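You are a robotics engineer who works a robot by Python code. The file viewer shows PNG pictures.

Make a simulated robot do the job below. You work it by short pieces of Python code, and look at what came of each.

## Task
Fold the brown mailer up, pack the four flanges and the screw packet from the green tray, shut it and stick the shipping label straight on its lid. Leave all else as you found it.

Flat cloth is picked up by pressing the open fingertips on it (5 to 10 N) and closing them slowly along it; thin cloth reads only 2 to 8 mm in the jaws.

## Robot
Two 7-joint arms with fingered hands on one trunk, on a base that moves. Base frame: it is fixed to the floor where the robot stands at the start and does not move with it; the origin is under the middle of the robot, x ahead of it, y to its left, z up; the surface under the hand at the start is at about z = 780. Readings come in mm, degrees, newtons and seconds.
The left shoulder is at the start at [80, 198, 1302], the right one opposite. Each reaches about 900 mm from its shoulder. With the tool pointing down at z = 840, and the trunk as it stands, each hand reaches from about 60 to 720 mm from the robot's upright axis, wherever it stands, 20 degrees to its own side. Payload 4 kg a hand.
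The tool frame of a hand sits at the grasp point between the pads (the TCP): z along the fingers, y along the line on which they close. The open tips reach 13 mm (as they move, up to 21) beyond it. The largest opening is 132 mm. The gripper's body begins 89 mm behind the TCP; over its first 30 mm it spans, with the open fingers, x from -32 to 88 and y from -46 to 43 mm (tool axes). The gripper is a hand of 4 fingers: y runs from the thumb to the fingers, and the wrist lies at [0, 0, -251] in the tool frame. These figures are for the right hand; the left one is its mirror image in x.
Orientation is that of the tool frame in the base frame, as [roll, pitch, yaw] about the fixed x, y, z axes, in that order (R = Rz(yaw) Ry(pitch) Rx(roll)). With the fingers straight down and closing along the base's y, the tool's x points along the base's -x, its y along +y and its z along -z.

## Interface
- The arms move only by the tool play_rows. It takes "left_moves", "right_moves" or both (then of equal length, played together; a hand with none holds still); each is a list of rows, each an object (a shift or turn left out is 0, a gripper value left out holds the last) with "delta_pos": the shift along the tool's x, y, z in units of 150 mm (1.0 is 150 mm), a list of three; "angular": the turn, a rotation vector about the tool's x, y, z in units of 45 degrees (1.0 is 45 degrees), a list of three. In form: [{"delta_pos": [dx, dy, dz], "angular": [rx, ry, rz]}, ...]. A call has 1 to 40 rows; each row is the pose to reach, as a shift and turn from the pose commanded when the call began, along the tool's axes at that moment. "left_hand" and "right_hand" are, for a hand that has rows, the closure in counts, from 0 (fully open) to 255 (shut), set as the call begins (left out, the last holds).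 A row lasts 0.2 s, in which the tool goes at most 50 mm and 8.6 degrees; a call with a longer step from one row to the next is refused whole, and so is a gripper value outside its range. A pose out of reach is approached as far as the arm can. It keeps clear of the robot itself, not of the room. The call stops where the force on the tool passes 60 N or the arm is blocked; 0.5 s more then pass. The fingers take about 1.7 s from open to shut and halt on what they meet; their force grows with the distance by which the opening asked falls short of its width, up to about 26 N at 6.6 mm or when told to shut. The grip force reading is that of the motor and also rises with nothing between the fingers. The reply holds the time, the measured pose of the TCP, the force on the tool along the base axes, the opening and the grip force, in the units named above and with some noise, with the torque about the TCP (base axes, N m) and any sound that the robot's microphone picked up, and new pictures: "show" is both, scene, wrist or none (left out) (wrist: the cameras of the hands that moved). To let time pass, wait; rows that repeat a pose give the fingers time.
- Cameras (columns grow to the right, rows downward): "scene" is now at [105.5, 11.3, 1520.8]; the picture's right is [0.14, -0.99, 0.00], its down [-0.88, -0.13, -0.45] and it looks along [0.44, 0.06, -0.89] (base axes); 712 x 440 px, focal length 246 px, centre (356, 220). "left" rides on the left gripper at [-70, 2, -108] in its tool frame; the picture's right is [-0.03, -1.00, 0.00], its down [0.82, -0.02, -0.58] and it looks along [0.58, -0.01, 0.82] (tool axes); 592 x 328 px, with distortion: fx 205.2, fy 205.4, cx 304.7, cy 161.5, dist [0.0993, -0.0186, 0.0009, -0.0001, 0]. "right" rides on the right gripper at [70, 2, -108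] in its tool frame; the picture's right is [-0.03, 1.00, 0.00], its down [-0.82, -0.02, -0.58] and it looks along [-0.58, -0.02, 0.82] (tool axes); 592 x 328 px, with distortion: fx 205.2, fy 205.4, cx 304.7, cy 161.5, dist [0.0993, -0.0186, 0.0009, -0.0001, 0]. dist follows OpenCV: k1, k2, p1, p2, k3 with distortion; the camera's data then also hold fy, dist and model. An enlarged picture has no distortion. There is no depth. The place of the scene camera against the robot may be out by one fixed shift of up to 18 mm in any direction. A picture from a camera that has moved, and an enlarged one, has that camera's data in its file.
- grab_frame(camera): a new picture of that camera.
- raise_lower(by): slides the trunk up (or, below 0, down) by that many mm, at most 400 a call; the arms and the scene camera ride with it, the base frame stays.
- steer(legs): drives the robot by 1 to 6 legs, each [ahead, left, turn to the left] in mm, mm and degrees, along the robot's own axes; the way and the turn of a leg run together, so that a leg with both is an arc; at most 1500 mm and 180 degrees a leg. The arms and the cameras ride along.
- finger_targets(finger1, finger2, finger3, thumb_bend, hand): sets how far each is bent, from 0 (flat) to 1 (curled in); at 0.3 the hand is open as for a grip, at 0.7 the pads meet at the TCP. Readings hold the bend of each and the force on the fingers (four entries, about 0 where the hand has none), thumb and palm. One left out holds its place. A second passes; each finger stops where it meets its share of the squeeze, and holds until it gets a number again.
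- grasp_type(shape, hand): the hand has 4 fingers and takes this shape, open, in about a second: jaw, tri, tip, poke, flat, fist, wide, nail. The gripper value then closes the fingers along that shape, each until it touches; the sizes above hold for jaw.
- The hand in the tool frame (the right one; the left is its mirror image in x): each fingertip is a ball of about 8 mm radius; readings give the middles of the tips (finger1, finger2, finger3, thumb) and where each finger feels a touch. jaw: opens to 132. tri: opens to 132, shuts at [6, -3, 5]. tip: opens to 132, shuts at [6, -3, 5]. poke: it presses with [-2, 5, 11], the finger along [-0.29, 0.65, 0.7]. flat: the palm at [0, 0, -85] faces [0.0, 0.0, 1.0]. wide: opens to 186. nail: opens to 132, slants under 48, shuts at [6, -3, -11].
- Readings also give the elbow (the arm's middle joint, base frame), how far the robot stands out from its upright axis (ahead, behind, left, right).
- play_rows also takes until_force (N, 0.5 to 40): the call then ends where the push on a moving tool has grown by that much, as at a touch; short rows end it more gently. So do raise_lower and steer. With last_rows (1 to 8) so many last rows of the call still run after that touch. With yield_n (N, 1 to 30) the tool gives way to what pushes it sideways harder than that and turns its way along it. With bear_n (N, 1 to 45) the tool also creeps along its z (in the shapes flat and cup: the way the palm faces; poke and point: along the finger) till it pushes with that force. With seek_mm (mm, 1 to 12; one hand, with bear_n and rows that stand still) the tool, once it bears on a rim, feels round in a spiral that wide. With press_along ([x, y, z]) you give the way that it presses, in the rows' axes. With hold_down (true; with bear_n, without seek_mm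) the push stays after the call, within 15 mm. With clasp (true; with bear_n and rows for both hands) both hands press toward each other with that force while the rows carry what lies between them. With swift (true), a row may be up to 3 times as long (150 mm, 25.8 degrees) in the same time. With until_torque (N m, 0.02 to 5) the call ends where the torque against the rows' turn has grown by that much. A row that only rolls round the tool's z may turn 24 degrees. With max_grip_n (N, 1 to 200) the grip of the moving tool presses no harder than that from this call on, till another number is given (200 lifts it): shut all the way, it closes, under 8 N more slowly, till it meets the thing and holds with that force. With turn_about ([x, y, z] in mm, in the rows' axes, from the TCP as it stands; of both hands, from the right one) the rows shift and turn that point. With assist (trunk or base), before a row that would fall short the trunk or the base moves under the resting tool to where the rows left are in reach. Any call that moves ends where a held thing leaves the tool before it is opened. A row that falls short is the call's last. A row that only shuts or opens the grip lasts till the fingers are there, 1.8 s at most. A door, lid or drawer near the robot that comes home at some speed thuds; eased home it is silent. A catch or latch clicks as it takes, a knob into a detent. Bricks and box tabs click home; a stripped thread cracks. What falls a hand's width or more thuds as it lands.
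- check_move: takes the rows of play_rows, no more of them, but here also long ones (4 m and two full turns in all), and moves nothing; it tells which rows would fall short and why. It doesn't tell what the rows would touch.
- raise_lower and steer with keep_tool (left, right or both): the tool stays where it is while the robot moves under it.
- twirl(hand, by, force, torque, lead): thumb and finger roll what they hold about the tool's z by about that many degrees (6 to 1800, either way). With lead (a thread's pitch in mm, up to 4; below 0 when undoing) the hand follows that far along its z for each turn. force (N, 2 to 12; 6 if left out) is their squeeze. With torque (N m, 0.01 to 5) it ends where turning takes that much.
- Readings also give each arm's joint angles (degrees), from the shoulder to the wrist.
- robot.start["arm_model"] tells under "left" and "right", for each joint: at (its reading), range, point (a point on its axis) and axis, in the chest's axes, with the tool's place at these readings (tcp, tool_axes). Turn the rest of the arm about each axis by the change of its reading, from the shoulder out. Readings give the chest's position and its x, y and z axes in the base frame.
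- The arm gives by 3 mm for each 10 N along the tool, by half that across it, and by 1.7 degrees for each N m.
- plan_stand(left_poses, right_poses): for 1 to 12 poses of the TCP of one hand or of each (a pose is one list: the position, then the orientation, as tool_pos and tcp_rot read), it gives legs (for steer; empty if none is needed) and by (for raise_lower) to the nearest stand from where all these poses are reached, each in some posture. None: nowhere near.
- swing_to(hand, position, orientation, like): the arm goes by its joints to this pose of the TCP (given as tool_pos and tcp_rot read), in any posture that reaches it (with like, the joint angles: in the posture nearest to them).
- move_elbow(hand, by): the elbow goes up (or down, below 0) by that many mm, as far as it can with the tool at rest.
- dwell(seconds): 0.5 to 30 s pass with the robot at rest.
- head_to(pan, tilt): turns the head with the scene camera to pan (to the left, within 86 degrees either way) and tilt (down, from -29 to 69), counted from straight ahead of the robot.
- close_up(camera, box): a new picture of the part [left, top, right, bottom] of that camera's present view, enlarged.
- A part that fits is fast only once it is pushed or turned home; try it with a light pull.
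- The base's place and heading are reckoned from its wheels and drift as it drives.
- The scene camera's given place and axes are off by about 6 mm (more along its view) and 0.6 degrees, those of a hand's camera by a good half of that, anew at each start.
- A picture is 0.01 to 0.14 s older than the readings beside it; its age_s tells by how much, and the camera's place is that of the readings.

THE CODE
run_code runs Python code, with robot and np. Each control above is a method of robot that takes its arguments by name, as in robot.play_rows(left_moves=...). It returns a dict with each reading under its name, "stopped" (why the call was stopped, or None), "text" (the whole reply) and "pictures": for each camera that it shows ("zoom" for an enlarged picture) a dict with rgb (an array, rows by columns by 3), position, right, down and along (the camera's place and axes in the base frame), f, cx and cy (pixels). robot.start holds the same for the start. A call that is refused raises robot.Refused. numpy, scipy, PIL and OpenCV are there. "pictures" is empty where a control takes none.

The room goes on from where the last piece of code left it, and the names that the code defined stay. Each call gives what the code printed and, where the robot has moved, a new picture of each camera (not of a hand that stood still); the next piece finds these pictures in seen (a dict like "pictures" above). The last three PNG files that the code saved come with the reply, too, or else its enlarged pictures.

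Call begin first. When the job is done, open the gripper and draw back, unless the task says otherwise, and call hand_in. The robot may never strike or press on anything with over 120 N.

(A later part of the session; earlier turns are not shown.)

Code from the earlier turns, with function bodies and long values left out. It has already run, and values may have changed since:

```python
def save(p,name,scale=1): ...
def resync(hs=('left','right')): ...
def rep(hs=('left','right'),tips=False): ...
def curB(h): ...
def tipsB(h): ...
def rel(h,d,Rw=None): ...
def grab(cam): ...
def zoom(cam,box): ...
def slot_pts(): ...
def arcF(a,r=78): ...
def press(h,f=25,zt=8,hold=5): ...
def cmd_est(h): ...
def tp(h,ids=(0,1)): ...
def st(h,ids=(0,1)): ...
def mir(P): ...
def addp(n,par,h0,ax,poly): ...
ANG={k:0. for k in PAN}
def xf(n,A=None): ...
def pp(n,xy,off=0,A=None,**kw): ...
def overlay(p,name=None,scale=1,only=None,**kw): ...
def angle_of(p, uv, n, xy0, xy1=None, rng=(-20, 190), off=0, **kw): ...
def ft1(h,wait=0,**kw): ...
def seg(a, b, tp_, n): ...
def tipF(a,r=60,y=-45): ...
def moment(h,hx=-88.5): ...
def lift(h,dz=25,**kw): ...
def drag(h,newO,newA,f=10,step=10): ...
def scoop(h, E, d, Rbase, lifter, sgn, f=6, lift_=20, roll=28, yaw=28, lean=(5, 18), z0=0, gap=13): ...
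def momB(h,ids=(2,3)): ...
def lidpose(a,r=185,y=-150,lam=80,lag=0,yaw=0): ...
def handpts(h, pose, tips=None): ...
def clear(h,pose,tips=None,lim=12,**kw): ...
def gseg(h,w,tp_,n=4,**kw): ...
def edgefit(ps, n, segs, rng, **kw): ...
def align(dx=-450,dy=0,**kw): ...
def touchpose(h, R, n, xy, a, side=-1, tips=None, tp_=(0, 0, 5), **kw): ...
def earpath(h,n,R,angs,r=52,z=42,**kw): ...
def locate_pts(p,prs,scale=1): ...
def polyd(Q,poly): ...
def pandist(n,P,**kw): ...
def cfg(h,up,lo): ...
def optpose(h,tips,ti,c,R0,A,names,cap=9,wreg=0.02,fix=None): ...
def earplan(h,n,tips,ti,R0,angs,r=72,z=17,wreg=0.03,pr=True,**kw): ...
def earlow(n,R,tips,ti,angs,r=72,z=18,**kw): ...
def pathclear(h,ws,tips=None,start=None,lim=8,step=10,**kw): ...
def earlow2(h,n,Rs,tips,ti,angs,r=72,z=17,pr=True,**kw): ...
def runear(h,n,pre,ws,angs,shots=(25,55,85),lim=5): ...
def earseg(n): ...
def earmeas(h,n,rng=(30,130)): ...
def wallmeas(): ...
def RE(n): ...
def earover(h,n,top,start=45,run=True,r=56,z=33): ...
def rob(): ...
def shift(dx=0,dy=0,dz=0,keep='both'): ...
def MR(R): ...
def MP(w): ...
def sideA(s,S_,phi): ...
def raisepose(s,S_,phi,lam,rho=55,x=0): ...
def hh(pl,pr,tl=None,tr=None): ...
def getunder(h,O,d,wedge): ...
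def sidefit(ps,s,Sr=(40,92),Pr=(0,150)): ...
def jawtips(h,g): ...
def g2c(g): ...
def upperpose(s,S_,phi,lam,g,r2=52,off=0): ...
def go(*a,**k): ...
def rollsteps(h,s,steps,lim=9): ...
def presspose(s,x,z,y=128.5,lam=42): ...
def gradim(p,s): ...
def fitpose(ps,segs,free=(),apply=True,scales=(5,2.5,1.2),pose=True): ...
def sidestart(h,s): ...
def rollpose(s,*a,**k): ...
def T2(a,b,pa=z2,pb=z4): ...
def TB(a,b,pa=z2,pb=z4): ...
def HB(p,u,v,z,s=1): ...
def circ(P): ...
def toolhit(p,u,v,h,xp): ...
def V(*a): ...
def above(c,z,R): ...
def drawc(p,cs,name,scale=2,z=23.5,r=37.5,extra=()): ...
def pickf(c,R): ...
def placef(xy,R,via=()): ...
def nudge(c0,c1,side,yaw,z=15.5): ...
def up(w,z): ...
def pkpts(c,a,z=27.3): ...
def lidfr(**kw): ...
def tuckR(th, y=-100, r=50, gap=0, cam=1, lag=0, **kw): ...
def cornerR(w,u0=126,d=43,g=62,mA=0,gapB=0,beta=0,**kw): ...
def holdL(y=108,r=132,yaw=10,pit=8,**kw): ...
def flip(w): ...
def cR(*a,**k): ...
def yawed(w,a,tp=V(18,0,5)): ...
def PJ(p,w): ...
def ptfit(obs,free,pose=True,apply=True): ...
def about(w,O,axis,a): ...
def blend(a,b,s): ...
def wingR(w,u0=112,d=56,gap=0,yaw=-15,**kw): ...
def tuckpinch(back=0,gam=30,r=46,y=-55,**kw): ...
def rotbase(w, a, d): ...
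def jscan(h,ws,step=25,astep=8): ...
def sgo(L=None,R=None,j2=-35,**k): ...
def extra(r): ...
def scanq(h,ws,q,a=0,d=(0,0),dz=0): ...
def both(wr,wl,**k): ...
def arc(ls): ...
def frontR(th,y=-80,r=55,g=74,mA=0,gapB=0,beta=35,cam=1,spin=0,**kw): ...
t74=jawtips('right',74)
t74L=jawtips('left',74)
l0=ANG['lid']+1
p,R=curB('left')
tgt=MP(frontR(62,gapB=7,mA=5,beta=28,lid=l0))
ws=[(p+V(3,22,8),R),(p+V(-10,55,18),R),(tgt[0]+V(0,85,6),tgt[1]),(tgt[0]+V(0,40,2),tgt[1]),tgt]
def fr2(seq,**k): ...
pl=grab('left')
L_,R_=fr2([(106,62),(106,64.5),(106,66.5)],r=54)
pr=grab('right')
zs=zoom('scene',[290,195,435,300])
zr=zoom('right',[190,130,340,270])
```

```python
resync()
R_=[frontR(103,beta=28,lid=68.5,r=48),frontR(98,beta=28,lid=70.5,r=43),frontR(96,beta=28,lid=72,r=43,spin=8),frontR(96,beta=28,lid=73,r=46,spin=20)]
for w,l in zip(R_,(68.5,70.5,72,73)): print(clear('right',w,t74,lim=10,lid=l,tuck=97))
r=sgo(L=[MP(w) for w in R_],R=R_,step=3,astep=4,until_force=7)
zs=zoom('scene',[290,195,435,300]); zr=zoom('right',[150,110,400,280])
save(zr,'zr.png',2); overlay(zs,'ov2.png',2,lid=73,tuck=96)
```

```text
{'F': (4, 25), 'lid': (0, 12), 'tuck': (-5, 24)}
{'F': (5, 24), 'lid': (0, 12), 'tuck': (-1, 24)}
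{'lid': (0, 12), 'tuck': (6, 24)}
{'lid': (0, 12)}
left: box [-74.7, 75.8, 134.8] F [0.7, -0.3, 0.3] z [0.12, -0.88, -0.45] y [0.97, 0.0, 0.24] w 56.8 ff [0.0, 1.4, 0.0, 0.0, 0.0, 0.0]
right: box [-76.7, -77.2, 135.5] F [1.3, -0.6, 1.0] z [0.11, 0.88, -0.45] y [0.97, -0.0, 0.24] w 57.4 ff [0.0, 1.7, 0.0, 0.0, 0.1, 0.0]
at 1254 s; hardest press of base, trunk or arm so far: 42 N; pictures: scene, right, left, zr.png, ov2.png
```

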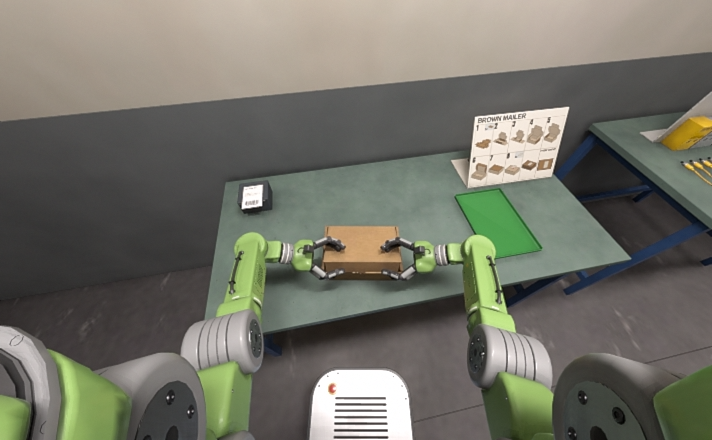

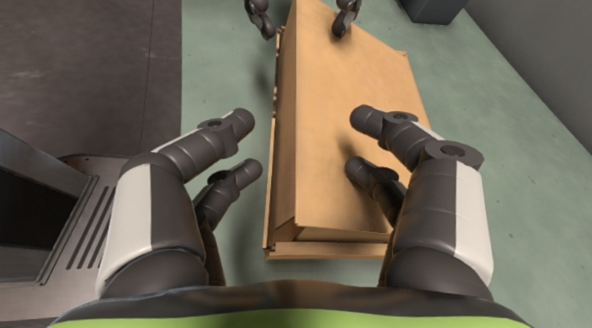

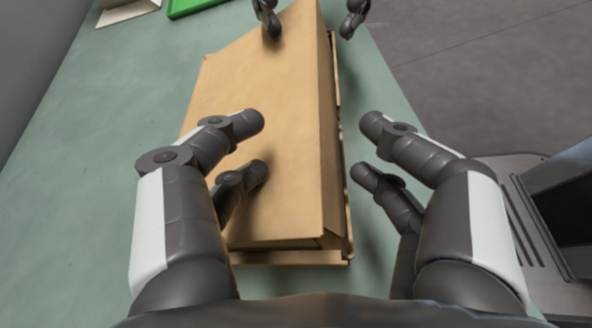

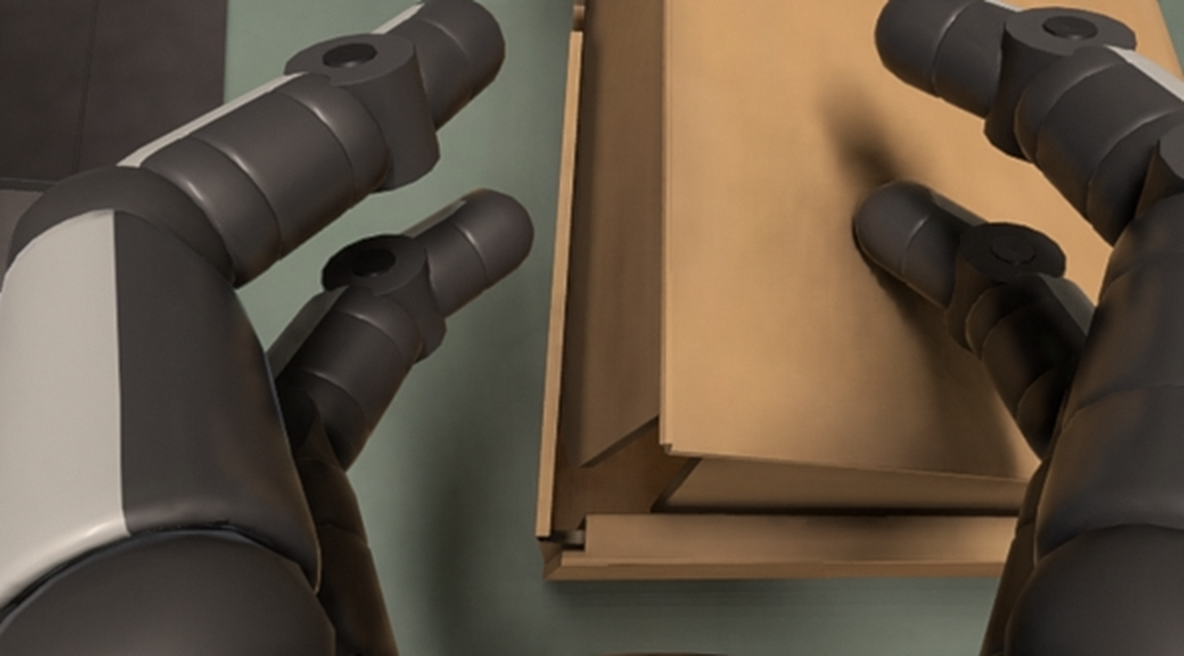

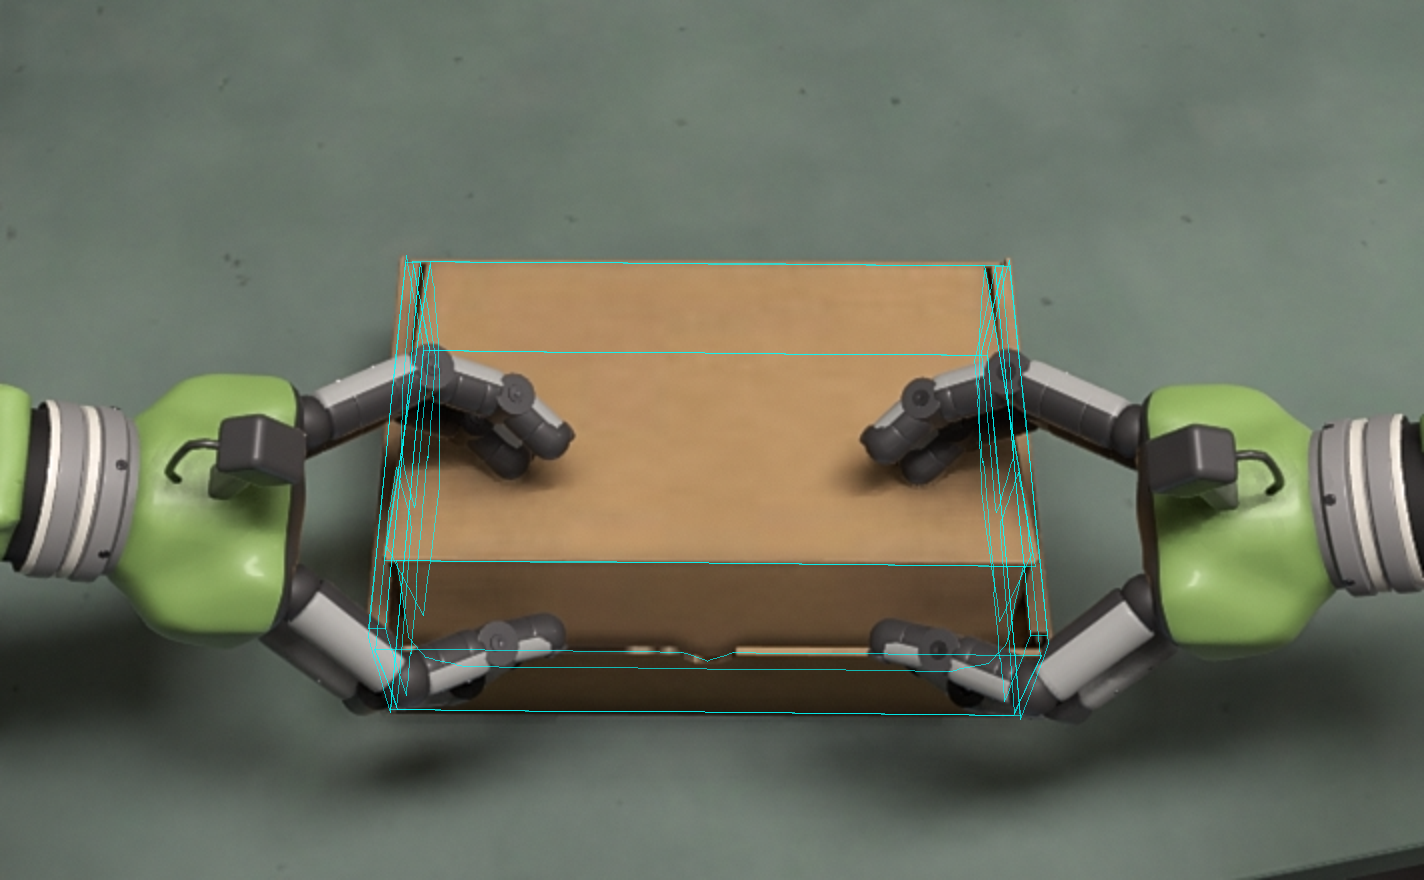

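```python
resync()
seq=[(77,25),(81,30),(85,36),(88,40)]
R_=[frontR(96,beta=28,lid=l,r=48,spin=s) for l,s in seq]
for w,(l,s) in zip(R_,seq): print(clear('right',w,t74,lim=10,lid=l,tuck=90))
r=sgo(L=[MP(w) for w in R_],R=R_,step=4,astep=4,until_force=7); rep(tips=True)
R_=[frontR(96,beta=28,lid=l,r=48,spin=40) for l in (89,90,91,92)]
if not r['stopped']:
    r=sgo(L=[MP(w) for w in R_],R=R_,step=1.2,astep=4,until_force=4); rep(tips=True)
zs=zoom('scene',[290,195,435,300]); zr=zoom('right',[150,110,400,280])
save(zr,'zr.png',2); save(zs,'zs.png',2)
```

```text
{'lid': (0, 12)}
{'lid': (0, 12)}
{'lid': (0, 12)}
{'lid': (0, 12)}
left: box [-86.4, 75.3, 102.1] F [-0.5, -0.5, -0.5] z [0.09, -0.88, -0.46] y [0.98, -0.01, 0.19] w 56.8 ff [0.0, 0.1, 0.0, 0.0, 0.0, 0.0]
right: box [-83.1, -75.1, 101.9] F [-0.2, -0.3, 1.0] z [0.09, 0.89, -0.46] y [0.98, -0.0, 0.2] w 57.5 ff [0.1, 1.5, 0.0, 0.0, 0.1, 0.0]
left: box [-86.4, 75.3, 102.1] F [-0.5, -0.5, -0.5] z [0.09, -0.88, -0.46] y [0.98, -0.01, 0.19] w 56.8 ff [0.0, 0.1, 0.0, 0.0, 0.0, 0.0]
   tips [[-53.9, 62.8, 122.6], [-47.1, 79.3, 91.6], [-117.8, 80.1, 78.0], [-125.2, 62.5, 109.3]] J [15.8, -15.0, 70.8, 6.7, 93.6, -104.2, -9.2] elb [-353.6, 225.7, 391.9]
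right: box [-83.1, -75.1, 101.9] F [-0.2, -0.3, 1.0] z [0.09, 0.89, -0.46] y [0.98, -0.0, 0.2] w 57.5 ff [0.1, 1.5, 0.0, 0.0, 0.1, 0.0]
   tips [[-50.3, -62.7, 122.5], [-44.1, -78.6, 91.3], [-115.9, -79.3, 76.6], [-120.5, -62.2, 107.9]] J [16.0, -17.2, 63.9, 20.3, 95.1, -105.9, -4.1] elb [-367.5, -227.9, 371.1]
  >> touch row 9 (
left: box [-85.3, 76.1, 96.0] F [-0.4, 1.0, 1.8] z [0.1, -0.88, -0.45] y [0.97, -0.01, 0.24] w 56.5 ff [0.0, 1.1, 0.1, 0.0, 0.1, 0.0]
right: box [-84.4, -76.4, 94.9] F [0.1, -0.7, 1.4] z [0.11, 0.88, -0.45] y [0.97, -0.0, 0.24] w 56.6 ff [0.0, 2.0, 0.1, 0.0, 0.0, 0.1]
left: box [-85.3, 76.1, 96.0] F [-0.4, 1.0, 1.8] z [0.1, -0.88, -0.45] y [0.97, -0.01, 0.24] w 56.5 ff [0.0, 1.1, 0.1, 0.0, 0.1, 0.0]
   tips [[-53.8, 63.4, 118.1], [-45.5, 79.7, 87.3], [-115.5, 80.9, 70.5], [-124.5, 63.5, 101.4]] J [16.1, -15.1, 69.1, 7.9, 93.8, -102.9, -13.0] elb [-353.9, 226.1, 384.6]
right: box [-84.4, -76.4, 94.9] F [0.1, -0.7, 1.4] z [0.11, 0.88, -0.45] y [0.97, -0.0, 0.24] w 56.6 ff [0.0, 2.0, 0.1, 0.0, 0.0, 0.1]
   tips [[-52.5, -64.1, 116.8], [-45.3, -79.9, 85.3], [-116.1, -80.7, 68.2], [-122.0, -63.4, 99.3]] J [16.3, -17.7, 62.8, 21.4, 94.9, -104.7, -7.5] elb [-371.4, -226.8, 364.7]
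at 1260 s; hardest press of base, trunk or arm so far: 42 N; pictures: scene, right, left, zr.png, zs.png
```

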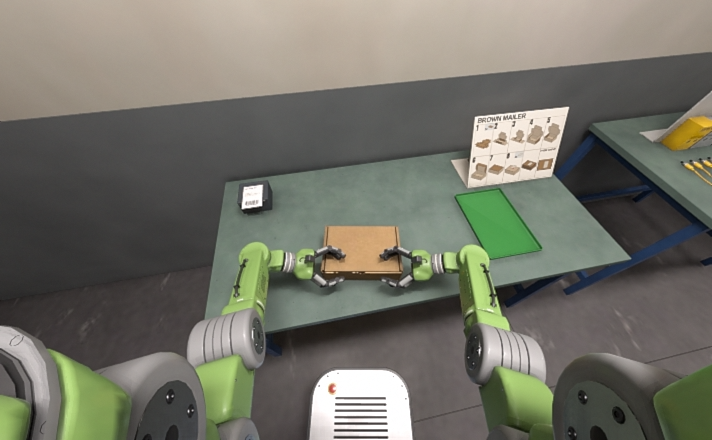

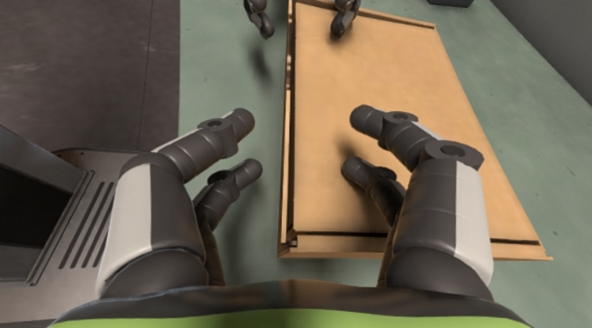

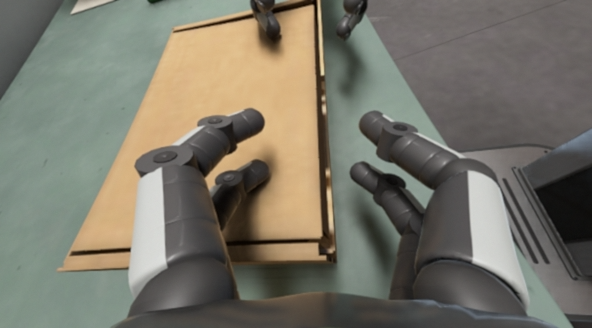

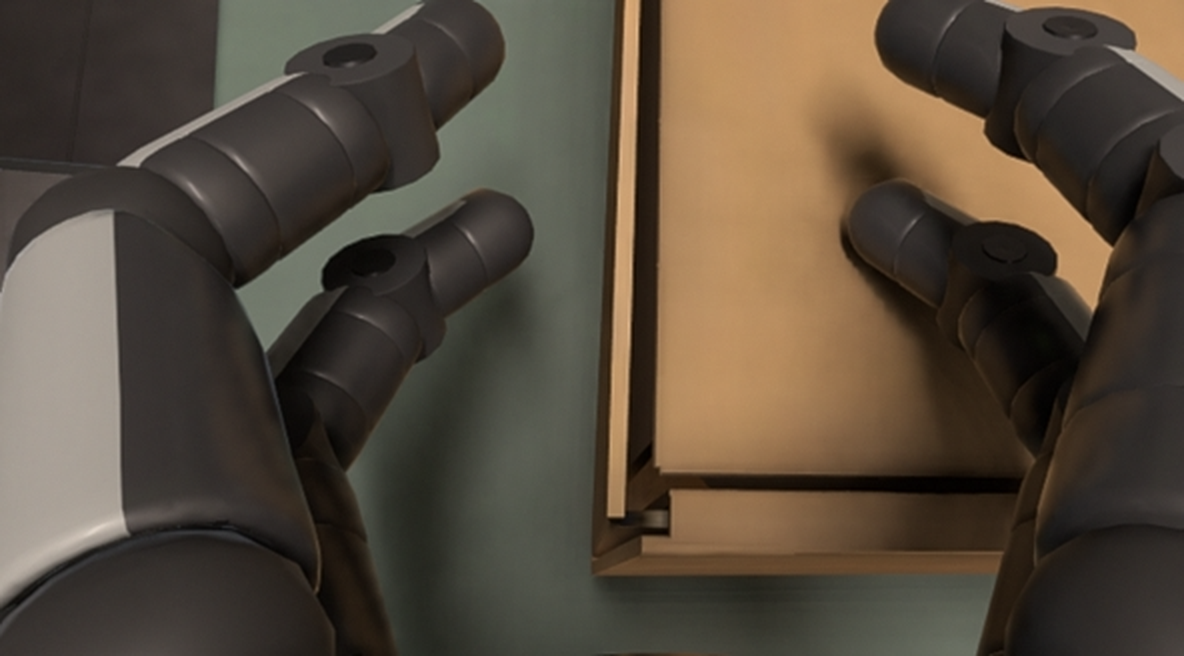

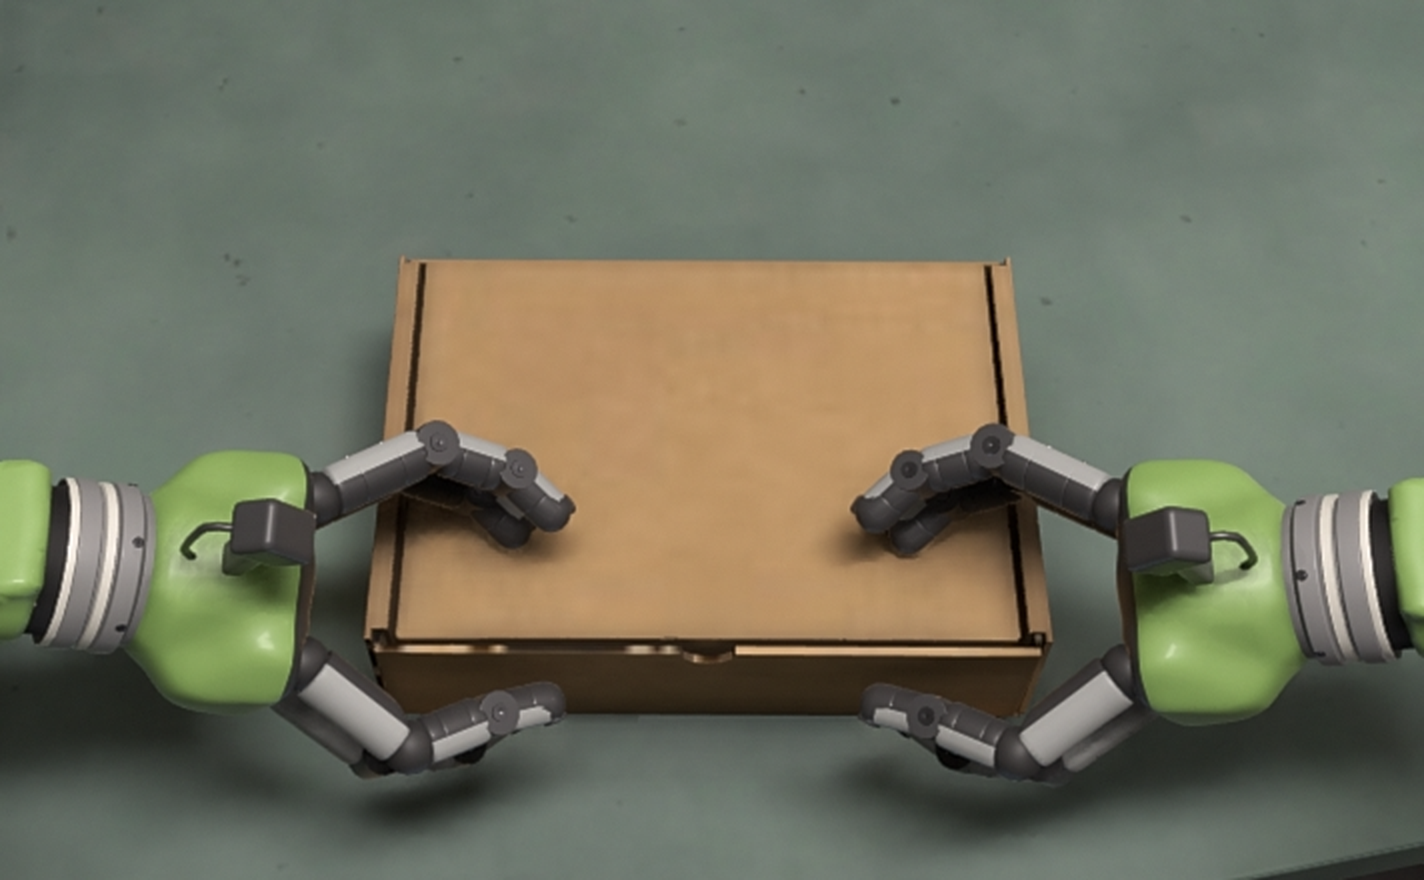

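```python
resync()
r=sgo(L=[rel('left',V(0,0,-4))],R=[rel('right',V(0,0,-3.5))],step=1,hold=2); print(r.get('heard'))
r=sgo(L=[rel('left',V(0,0,12)),rel('left',V(0,10,45))],R=[rel('right',V(0,0,12)),rel('right',V(0,-10,45))],step=4,hold=3); print(r.get('heard'))
zs=zoom('scene',[290,195,435,300]); pr=grab('right'); pl=grab('left')
ANG.update(lid=89,tuck=90,wL=89,wR=89)
overlay(pr,'ov1.png',2); save(zs,'zs.png',2)
```

```text
left: box [-87.2, 75.7, 94.4] F [-0.9, -1.6, 7.8] z [0.11, -0.88, -0.45] y [0.97, -0.01, 0.25] w 57.0 ff [0.1, 8.1, 0.0, 0.0, 0.0, 0.1]
right: box [-86.5, -76.8, 95.0] F [-1.7, -0.2, 7.0] z [0.12, 0.89, -0.45] y [0.97, 0.0, 0.25] w 57.2 ff [0.1, 8.0, 0.1, 0.0, 0.0, 0.0]
None
left: box [-85.1, 84.8, 135.5] F [-0.3, -0.4, 0.3] z [0.11, -0.88, -0.46] y [0.97, -0.01, 0.24] w 56.6 ff [0.1, 0.0, 0.0, 0.0, 0.0, 0.0]
right: box [-85.6, -84.6, 136.6] F [-0.2, -0.2, -0.2] z [0.11, 0.88, -0.45] y [0.97, 0.0, 0.24] w 57.3 ff [0.1, 0.1, 0.0, 0.0, 0.0, 0.0]
None
at 1264 s; hardest press of base, trunk or arm so far: 42 N; pictures: scene, right, left, ov1.png, zs.png
```

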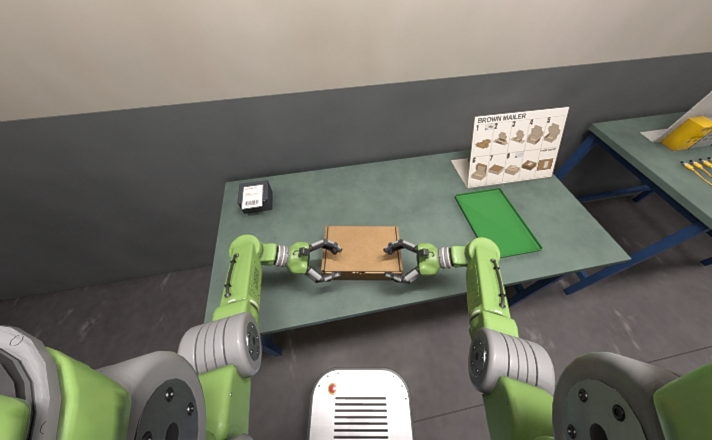

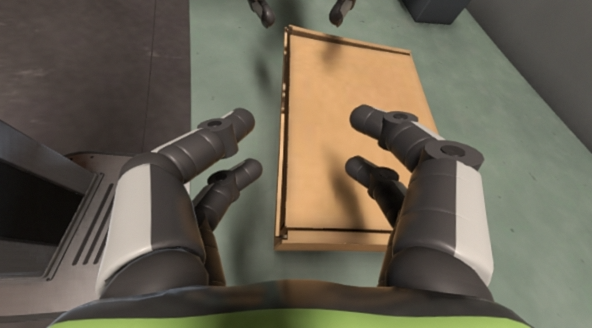

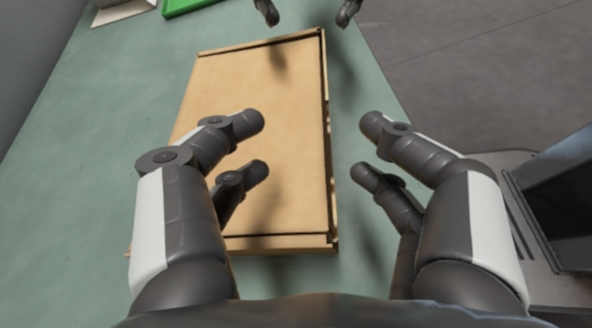

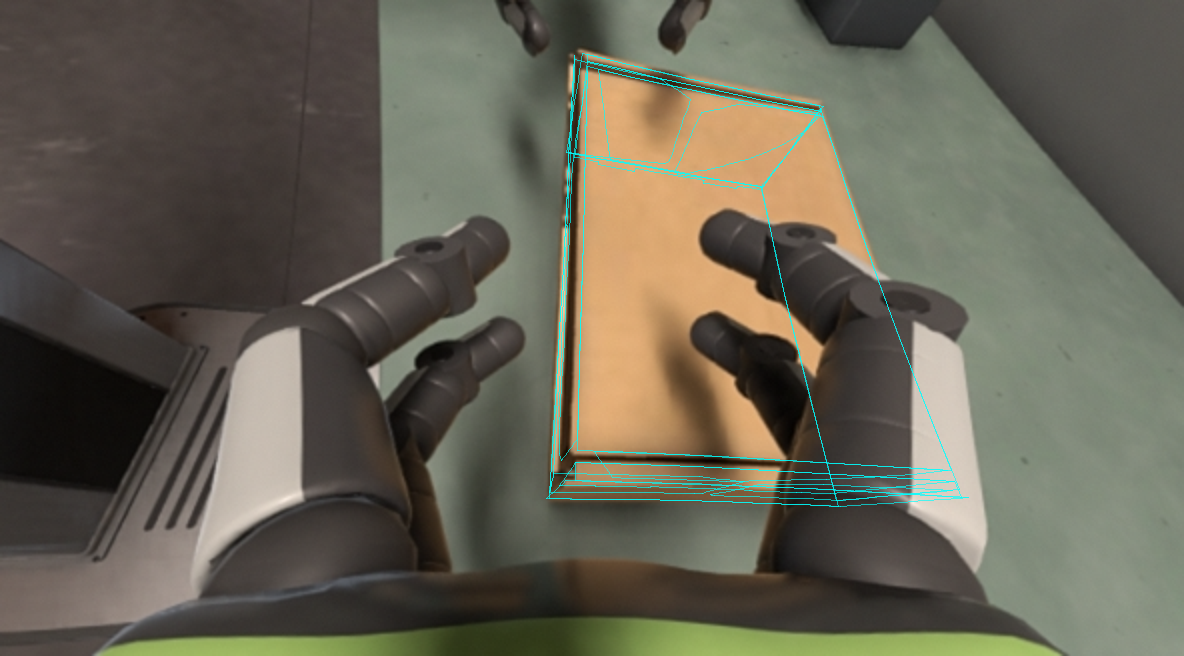

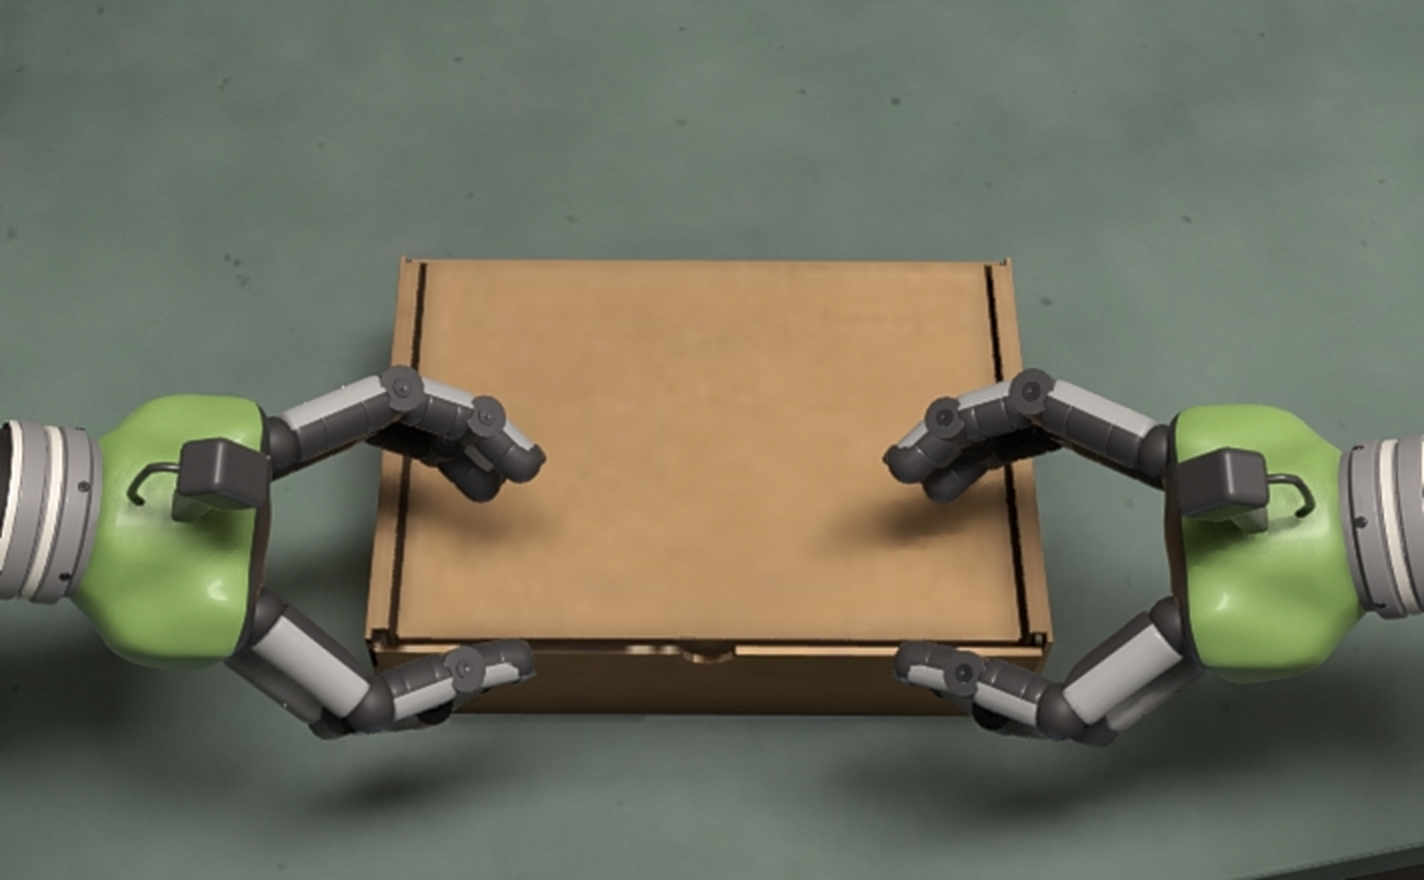

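```python
resync()
w=frontR(96,beta=28,lid=88,r=48,spin=32)
Bz=(w[0]+w[1]@V(-18,-37,5)); print(Bz,(w[0]+w[1]@V(-18,37,5)))
w=(w[0]+V(0,0,1.5),w[1]); print(clear('right',w,t74,lim=12))
sgo(L=[MP(w)],R=[w],step=8,quiet=True); resync(); rep(tips=True)
dx=-98.5-tipsB('right')[2][0]; dxl=-98.5-tipsB('left')[2][0]; print(dx,dxl)
r=sgo(L=[rel('left',V(dxl,0,0))],R=[rel('right',V(dx,0,0))],step=1.5,until_force=5); rep(tips=True)
zs=zoom('scene',[290,195,435,300]); save(zs,'zs.png',2)
r=sgo(L=[rel('left',V(-15,0,0)),rel('left',V(-15,20,45))],R=[rel('right',V(-15,0,0)),rel('right',V(-15,-20,45))],step=6,hold=3)
zs2=zoom('scene',[290,195,435,300]); save(zs2,'zs2.png',2)
```

```text
[-115.   -80.    67.2] [-45.2 -80.   91.7]
{'F': (11, 24), 'lid': (4, 12)}
left: box [-86.0, 76.6, 98.2] F [-0.3, 0.1, -0.6] z [0.16, -0.88, -0.44] y [0.94, 0.01, 0.33] w 56.6 ff [0.1, 0.0, 0.1, 0.0, 0.0, 0.1]
   tips [[-56.5, 64.5, 123.2], [-46.0, 81.0, 92.6], [-113.7, 81.0, 69.9], [-125.3, 63.4, 99.9]] J [16.7, -19.4, 70.7, 11.2, 95.0, -101.2, -18.1] elb [-371.6, 223.0, 379.7]
right: box [-86.1, -77.5, 98.1] F [0.6, -0.1, -0.5] z [0.15, 0.88, -0.44] y [0.94, 0.01, 0.33] w 57.3 ff [0.0, 0.1, 0.1, 0.0, 0.0, 0.0]
   tips [[-56.6, -64.9, 123.0], [-45.6, -79.8, 92.4], [-115.1, -82.1, 68.4], [-124.1, -64.9, 98.8]] J [16.9, -20.4, 63.0, 24.6, 95.7, -103.4, -12.9] elb [-381.6, -225.8, 360.1]
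16.56717776824557 15.220356769983454
left: box [-73.2, 77.1, 98.3] F [-0.7, -1.0, 0.2] z [0.16, -0.88, -0.44] y [0.94, 0.01, 0.33] w 56.9 ff [0.1, 0.0, 0.6, 0.0, 0.0, 0.1]
right: box [-70.5, -76.3, 98.8] F [-1.0, 0.3, 0.3] z [0.15, 0.88, -0.44] y [0.94, 0.0, 0.33] w 57.9 ff [0.0, 0.1, 1.7, 0.0, 0.0, 0.0]
left: box [-73.2, 77.1, 98.3] F [-0.7, -1.0, 0.2] z [0.16, -0.88, -0.44] y [0.94, 0.01, 0.33] w 56.9 ff [0.1, 0.0, 0.6, 0.0, 0.0, 0.1]
   tips [[-43.7, 65.0, 123.2], [-33.2, 81.5, 92.6], [-103.0, 80.7, 69.1], [-112.5, 63.9, 100.0]] J [16.1, -15.2, 67.6, 10.2, 94.9, -100.5, -17.9] elb [-357.7, 226.3, 383.1]
right: box [-70.5, -76.3, 98.8] F [-1.0, 0.3, 0.3] z [0.15, 0.88, -0.44] y [0.94, 0.0, 0.33] w 57.9 ff [0.0, 0.1, 1.7, 0.0, 0.0, 0.0]
   tips [[-40.9, -63.7, 123.6], [-30.0, -78.8, 93.0], [-101.7, -79.7, 67.9], [-108.5, -63.4, 99.6]] J [16.1, -16.0, 60.4, 22.8, 95.5, -102.5, -12.9] elb [-365.0, -227.2, 363.3]
left: box [-86.3, 97.1, 143.5] F [-0.4, -0.2, 0.0] z [0.16, -0.88, -0.44] y [0.94, 0.01, 0.33] w 57.0 ff [0.0, 0.0, 0.1, 0.0, 0.0, 0.0]
right: box [-84.7, -97.8, 141.5] F [-0.5, -0.2, 0.4] z [0.15, 0.88, -0.44] y [0.94, 0.0, 0.33] w 57.0 ff [0.0, 0.1, 0.1, 0.0, 0.0, 0.0]
at 1272 s; hardest press of base, trunk or arm so far: 42 N; pictures: scene, right, left, zs.png, zs2.png
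```

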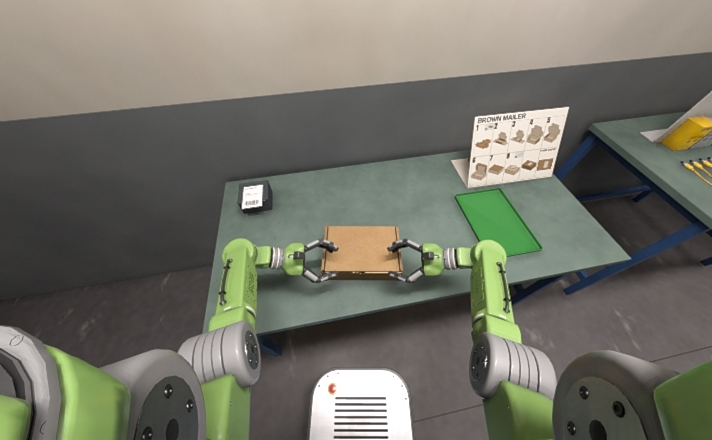

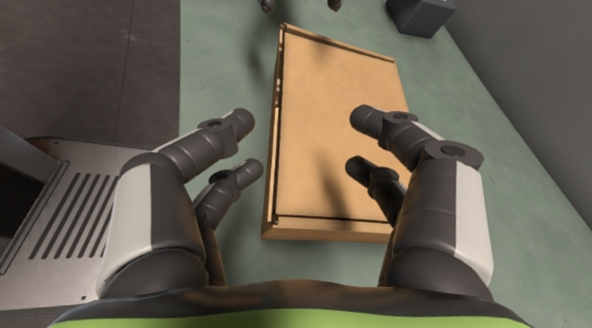

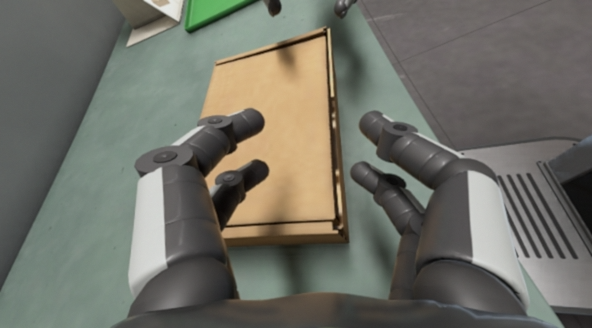

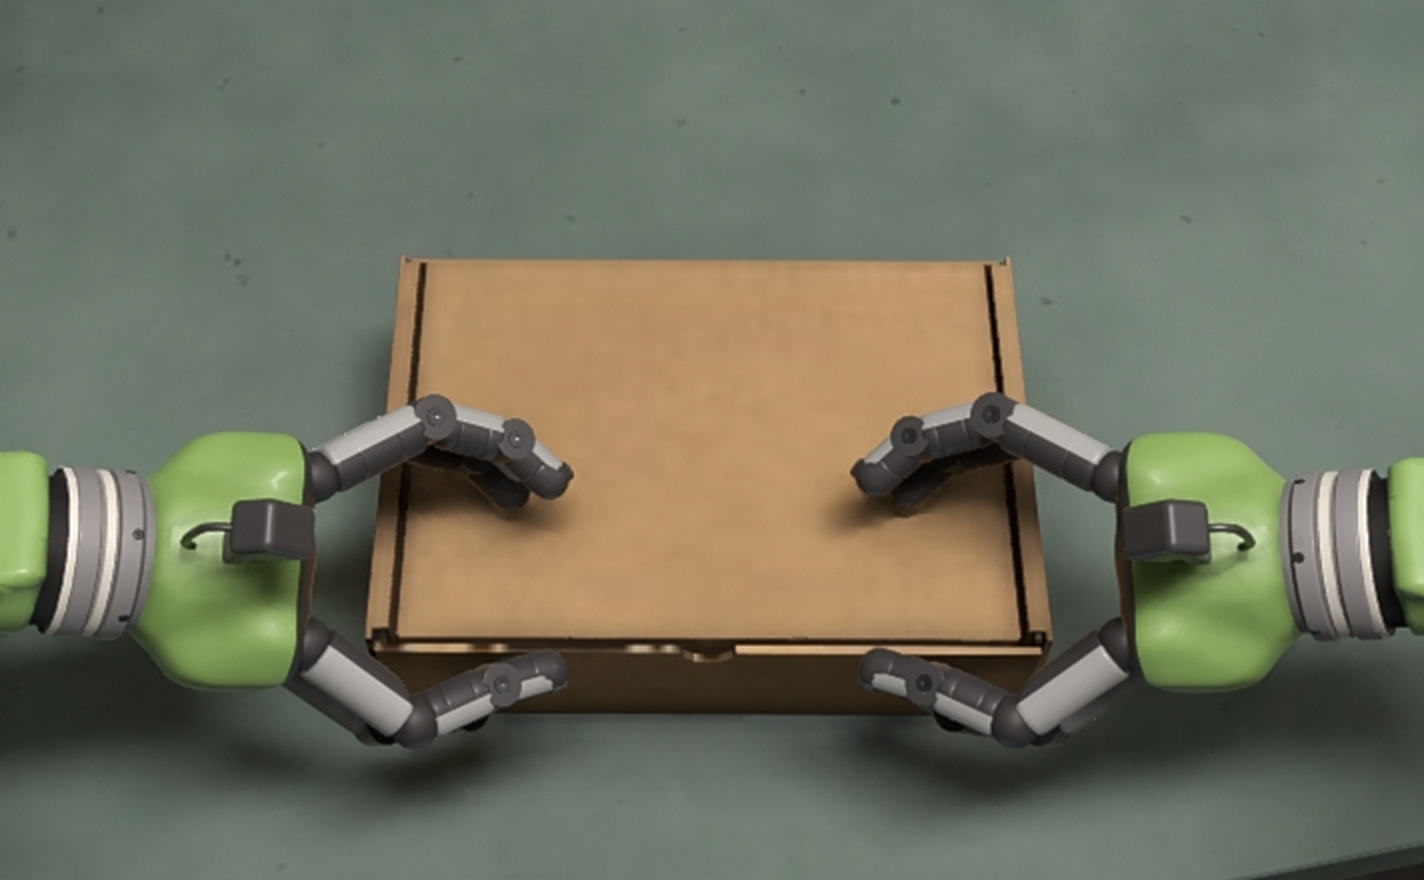

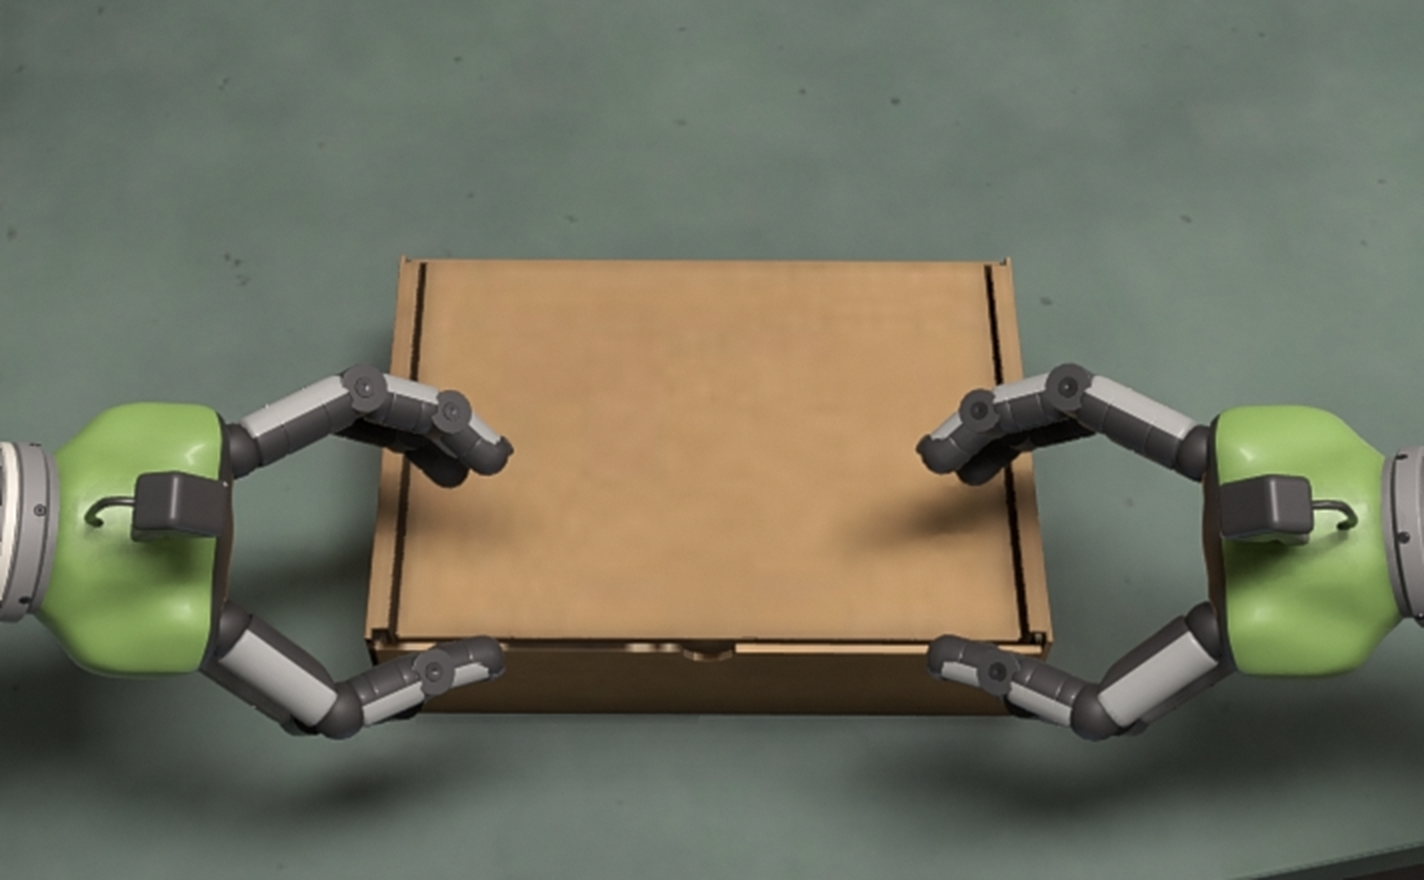

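```python
resync()
w=frontR(96,beta=28,lid=88,r=48,spin=34); w=(w[0]+V(4,0,2),w[1])
sgo(L=[MP(w)],R=[w],step=8,quiet=True); resync()
dx=-93.5-tipsB('right')[2][0]; dxl=-93.5-tipsB('left')[2][0]; print(dx,dxl)
r=sgo(L=[rel('left',V(dxl,0,0))],R=[rel('right',V(dx,0,0))],step=1.5,until_force=5,hold=1); rep(tips=True)
zs=zoom('scene',[290,195,435,300]); save(zs,'zs.png',2)
r=sgo(L=[rel('left',V(-15,0,0)),rel('left',V(-15,20,45))],R=[rel('right',V(-15,0,0)),rel('right',V(-15,-20,45))],step=6,hold=3)
zs2=zoom('scene',[290,195,435,300]); save(zs2,'zs2.png',2)
```

```text
18.737832191069344 19.10789797559906
left: box [-63.4, 75.8, 99.3] F [-2.2, -0.5, -0.7] z [0.14, -0.88, -0.45] y [0.95, -0.0, 0.3] w 57.1 ff [0.0, 0.0, 2.2, 0.0, 0.0, 0.0]
right: box [-64.4, -74.4, 101.5] F [-1.3, 0.2, 1.1] z [0.14, 0.88, -0.45] y [0.96, -0.0, 0.29] w 57.4 ff [0.0, 0.0, 1.7, 0.0, 0.1, 0.1]
left: box [-63.4, 75.8, 99.3] F [-2.2, -0.5, -0.7] z [0.14, -0.88, -0.45] y [0.95, -0.0, 0.3] w 57.1 ff [0.0, 0.0, 2.2, 0.0, 0.0, 0.0]
   tips [[-33.3, 63.3, 123.3], [-23.5, 79.8, 92.5], [-94.1, 79.1, 69.9], [-102.7, 62.9, 102.2]] J [15.4, -11.5, 65.1, 9.4, 94.6, -101.2, -15.5] elb [-346.5, 228.2, 384.9]
right: box [-64.4, -74.4, 101.5] F [-1.3, 0.2, 1.1] z [0.14, 0.88, -0.45] y [0.96, -0.0, 0.29] w 57.4 ff [0.0, 0.0, 1.7, 0.0, 0.1, 0.1]
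   tips [[-33.8, -62.0, 125.1], [-24.2, -77.0, 94.1], [-96.0, -78.0, 72.7], [-102.3, -61.5, 103.8]] J [15.4, -14.3, 60.0, 22.0, 95.3, -102.8, -9.7] elb [-363.1, -228.1, 364.0]
left: box [-78.9, 94.2, 144.5] F [-0.4, 0.0, 0.0] z [0.14, -0.88, -0.45] y [0.95, -0.0, 0.3] w 56.6 ff [0.1, 0.1, 0.1, 0.0, 0.1, 0.1]
right: box [-78.2, -93.6, 147.6] F [-0.0, -0.4, -0.2] z [0.14, 0.88, -0.45] y [0.96, -0.0, 0.29] w 57.5 ff [0.0, 0.0, 0.0, 0.0, 0.0, 0.0]
at 1280 s; hardest press of base, trunk or arm so far: 42 N; pictures: scene, right, left, zs.png, zs2.png
```

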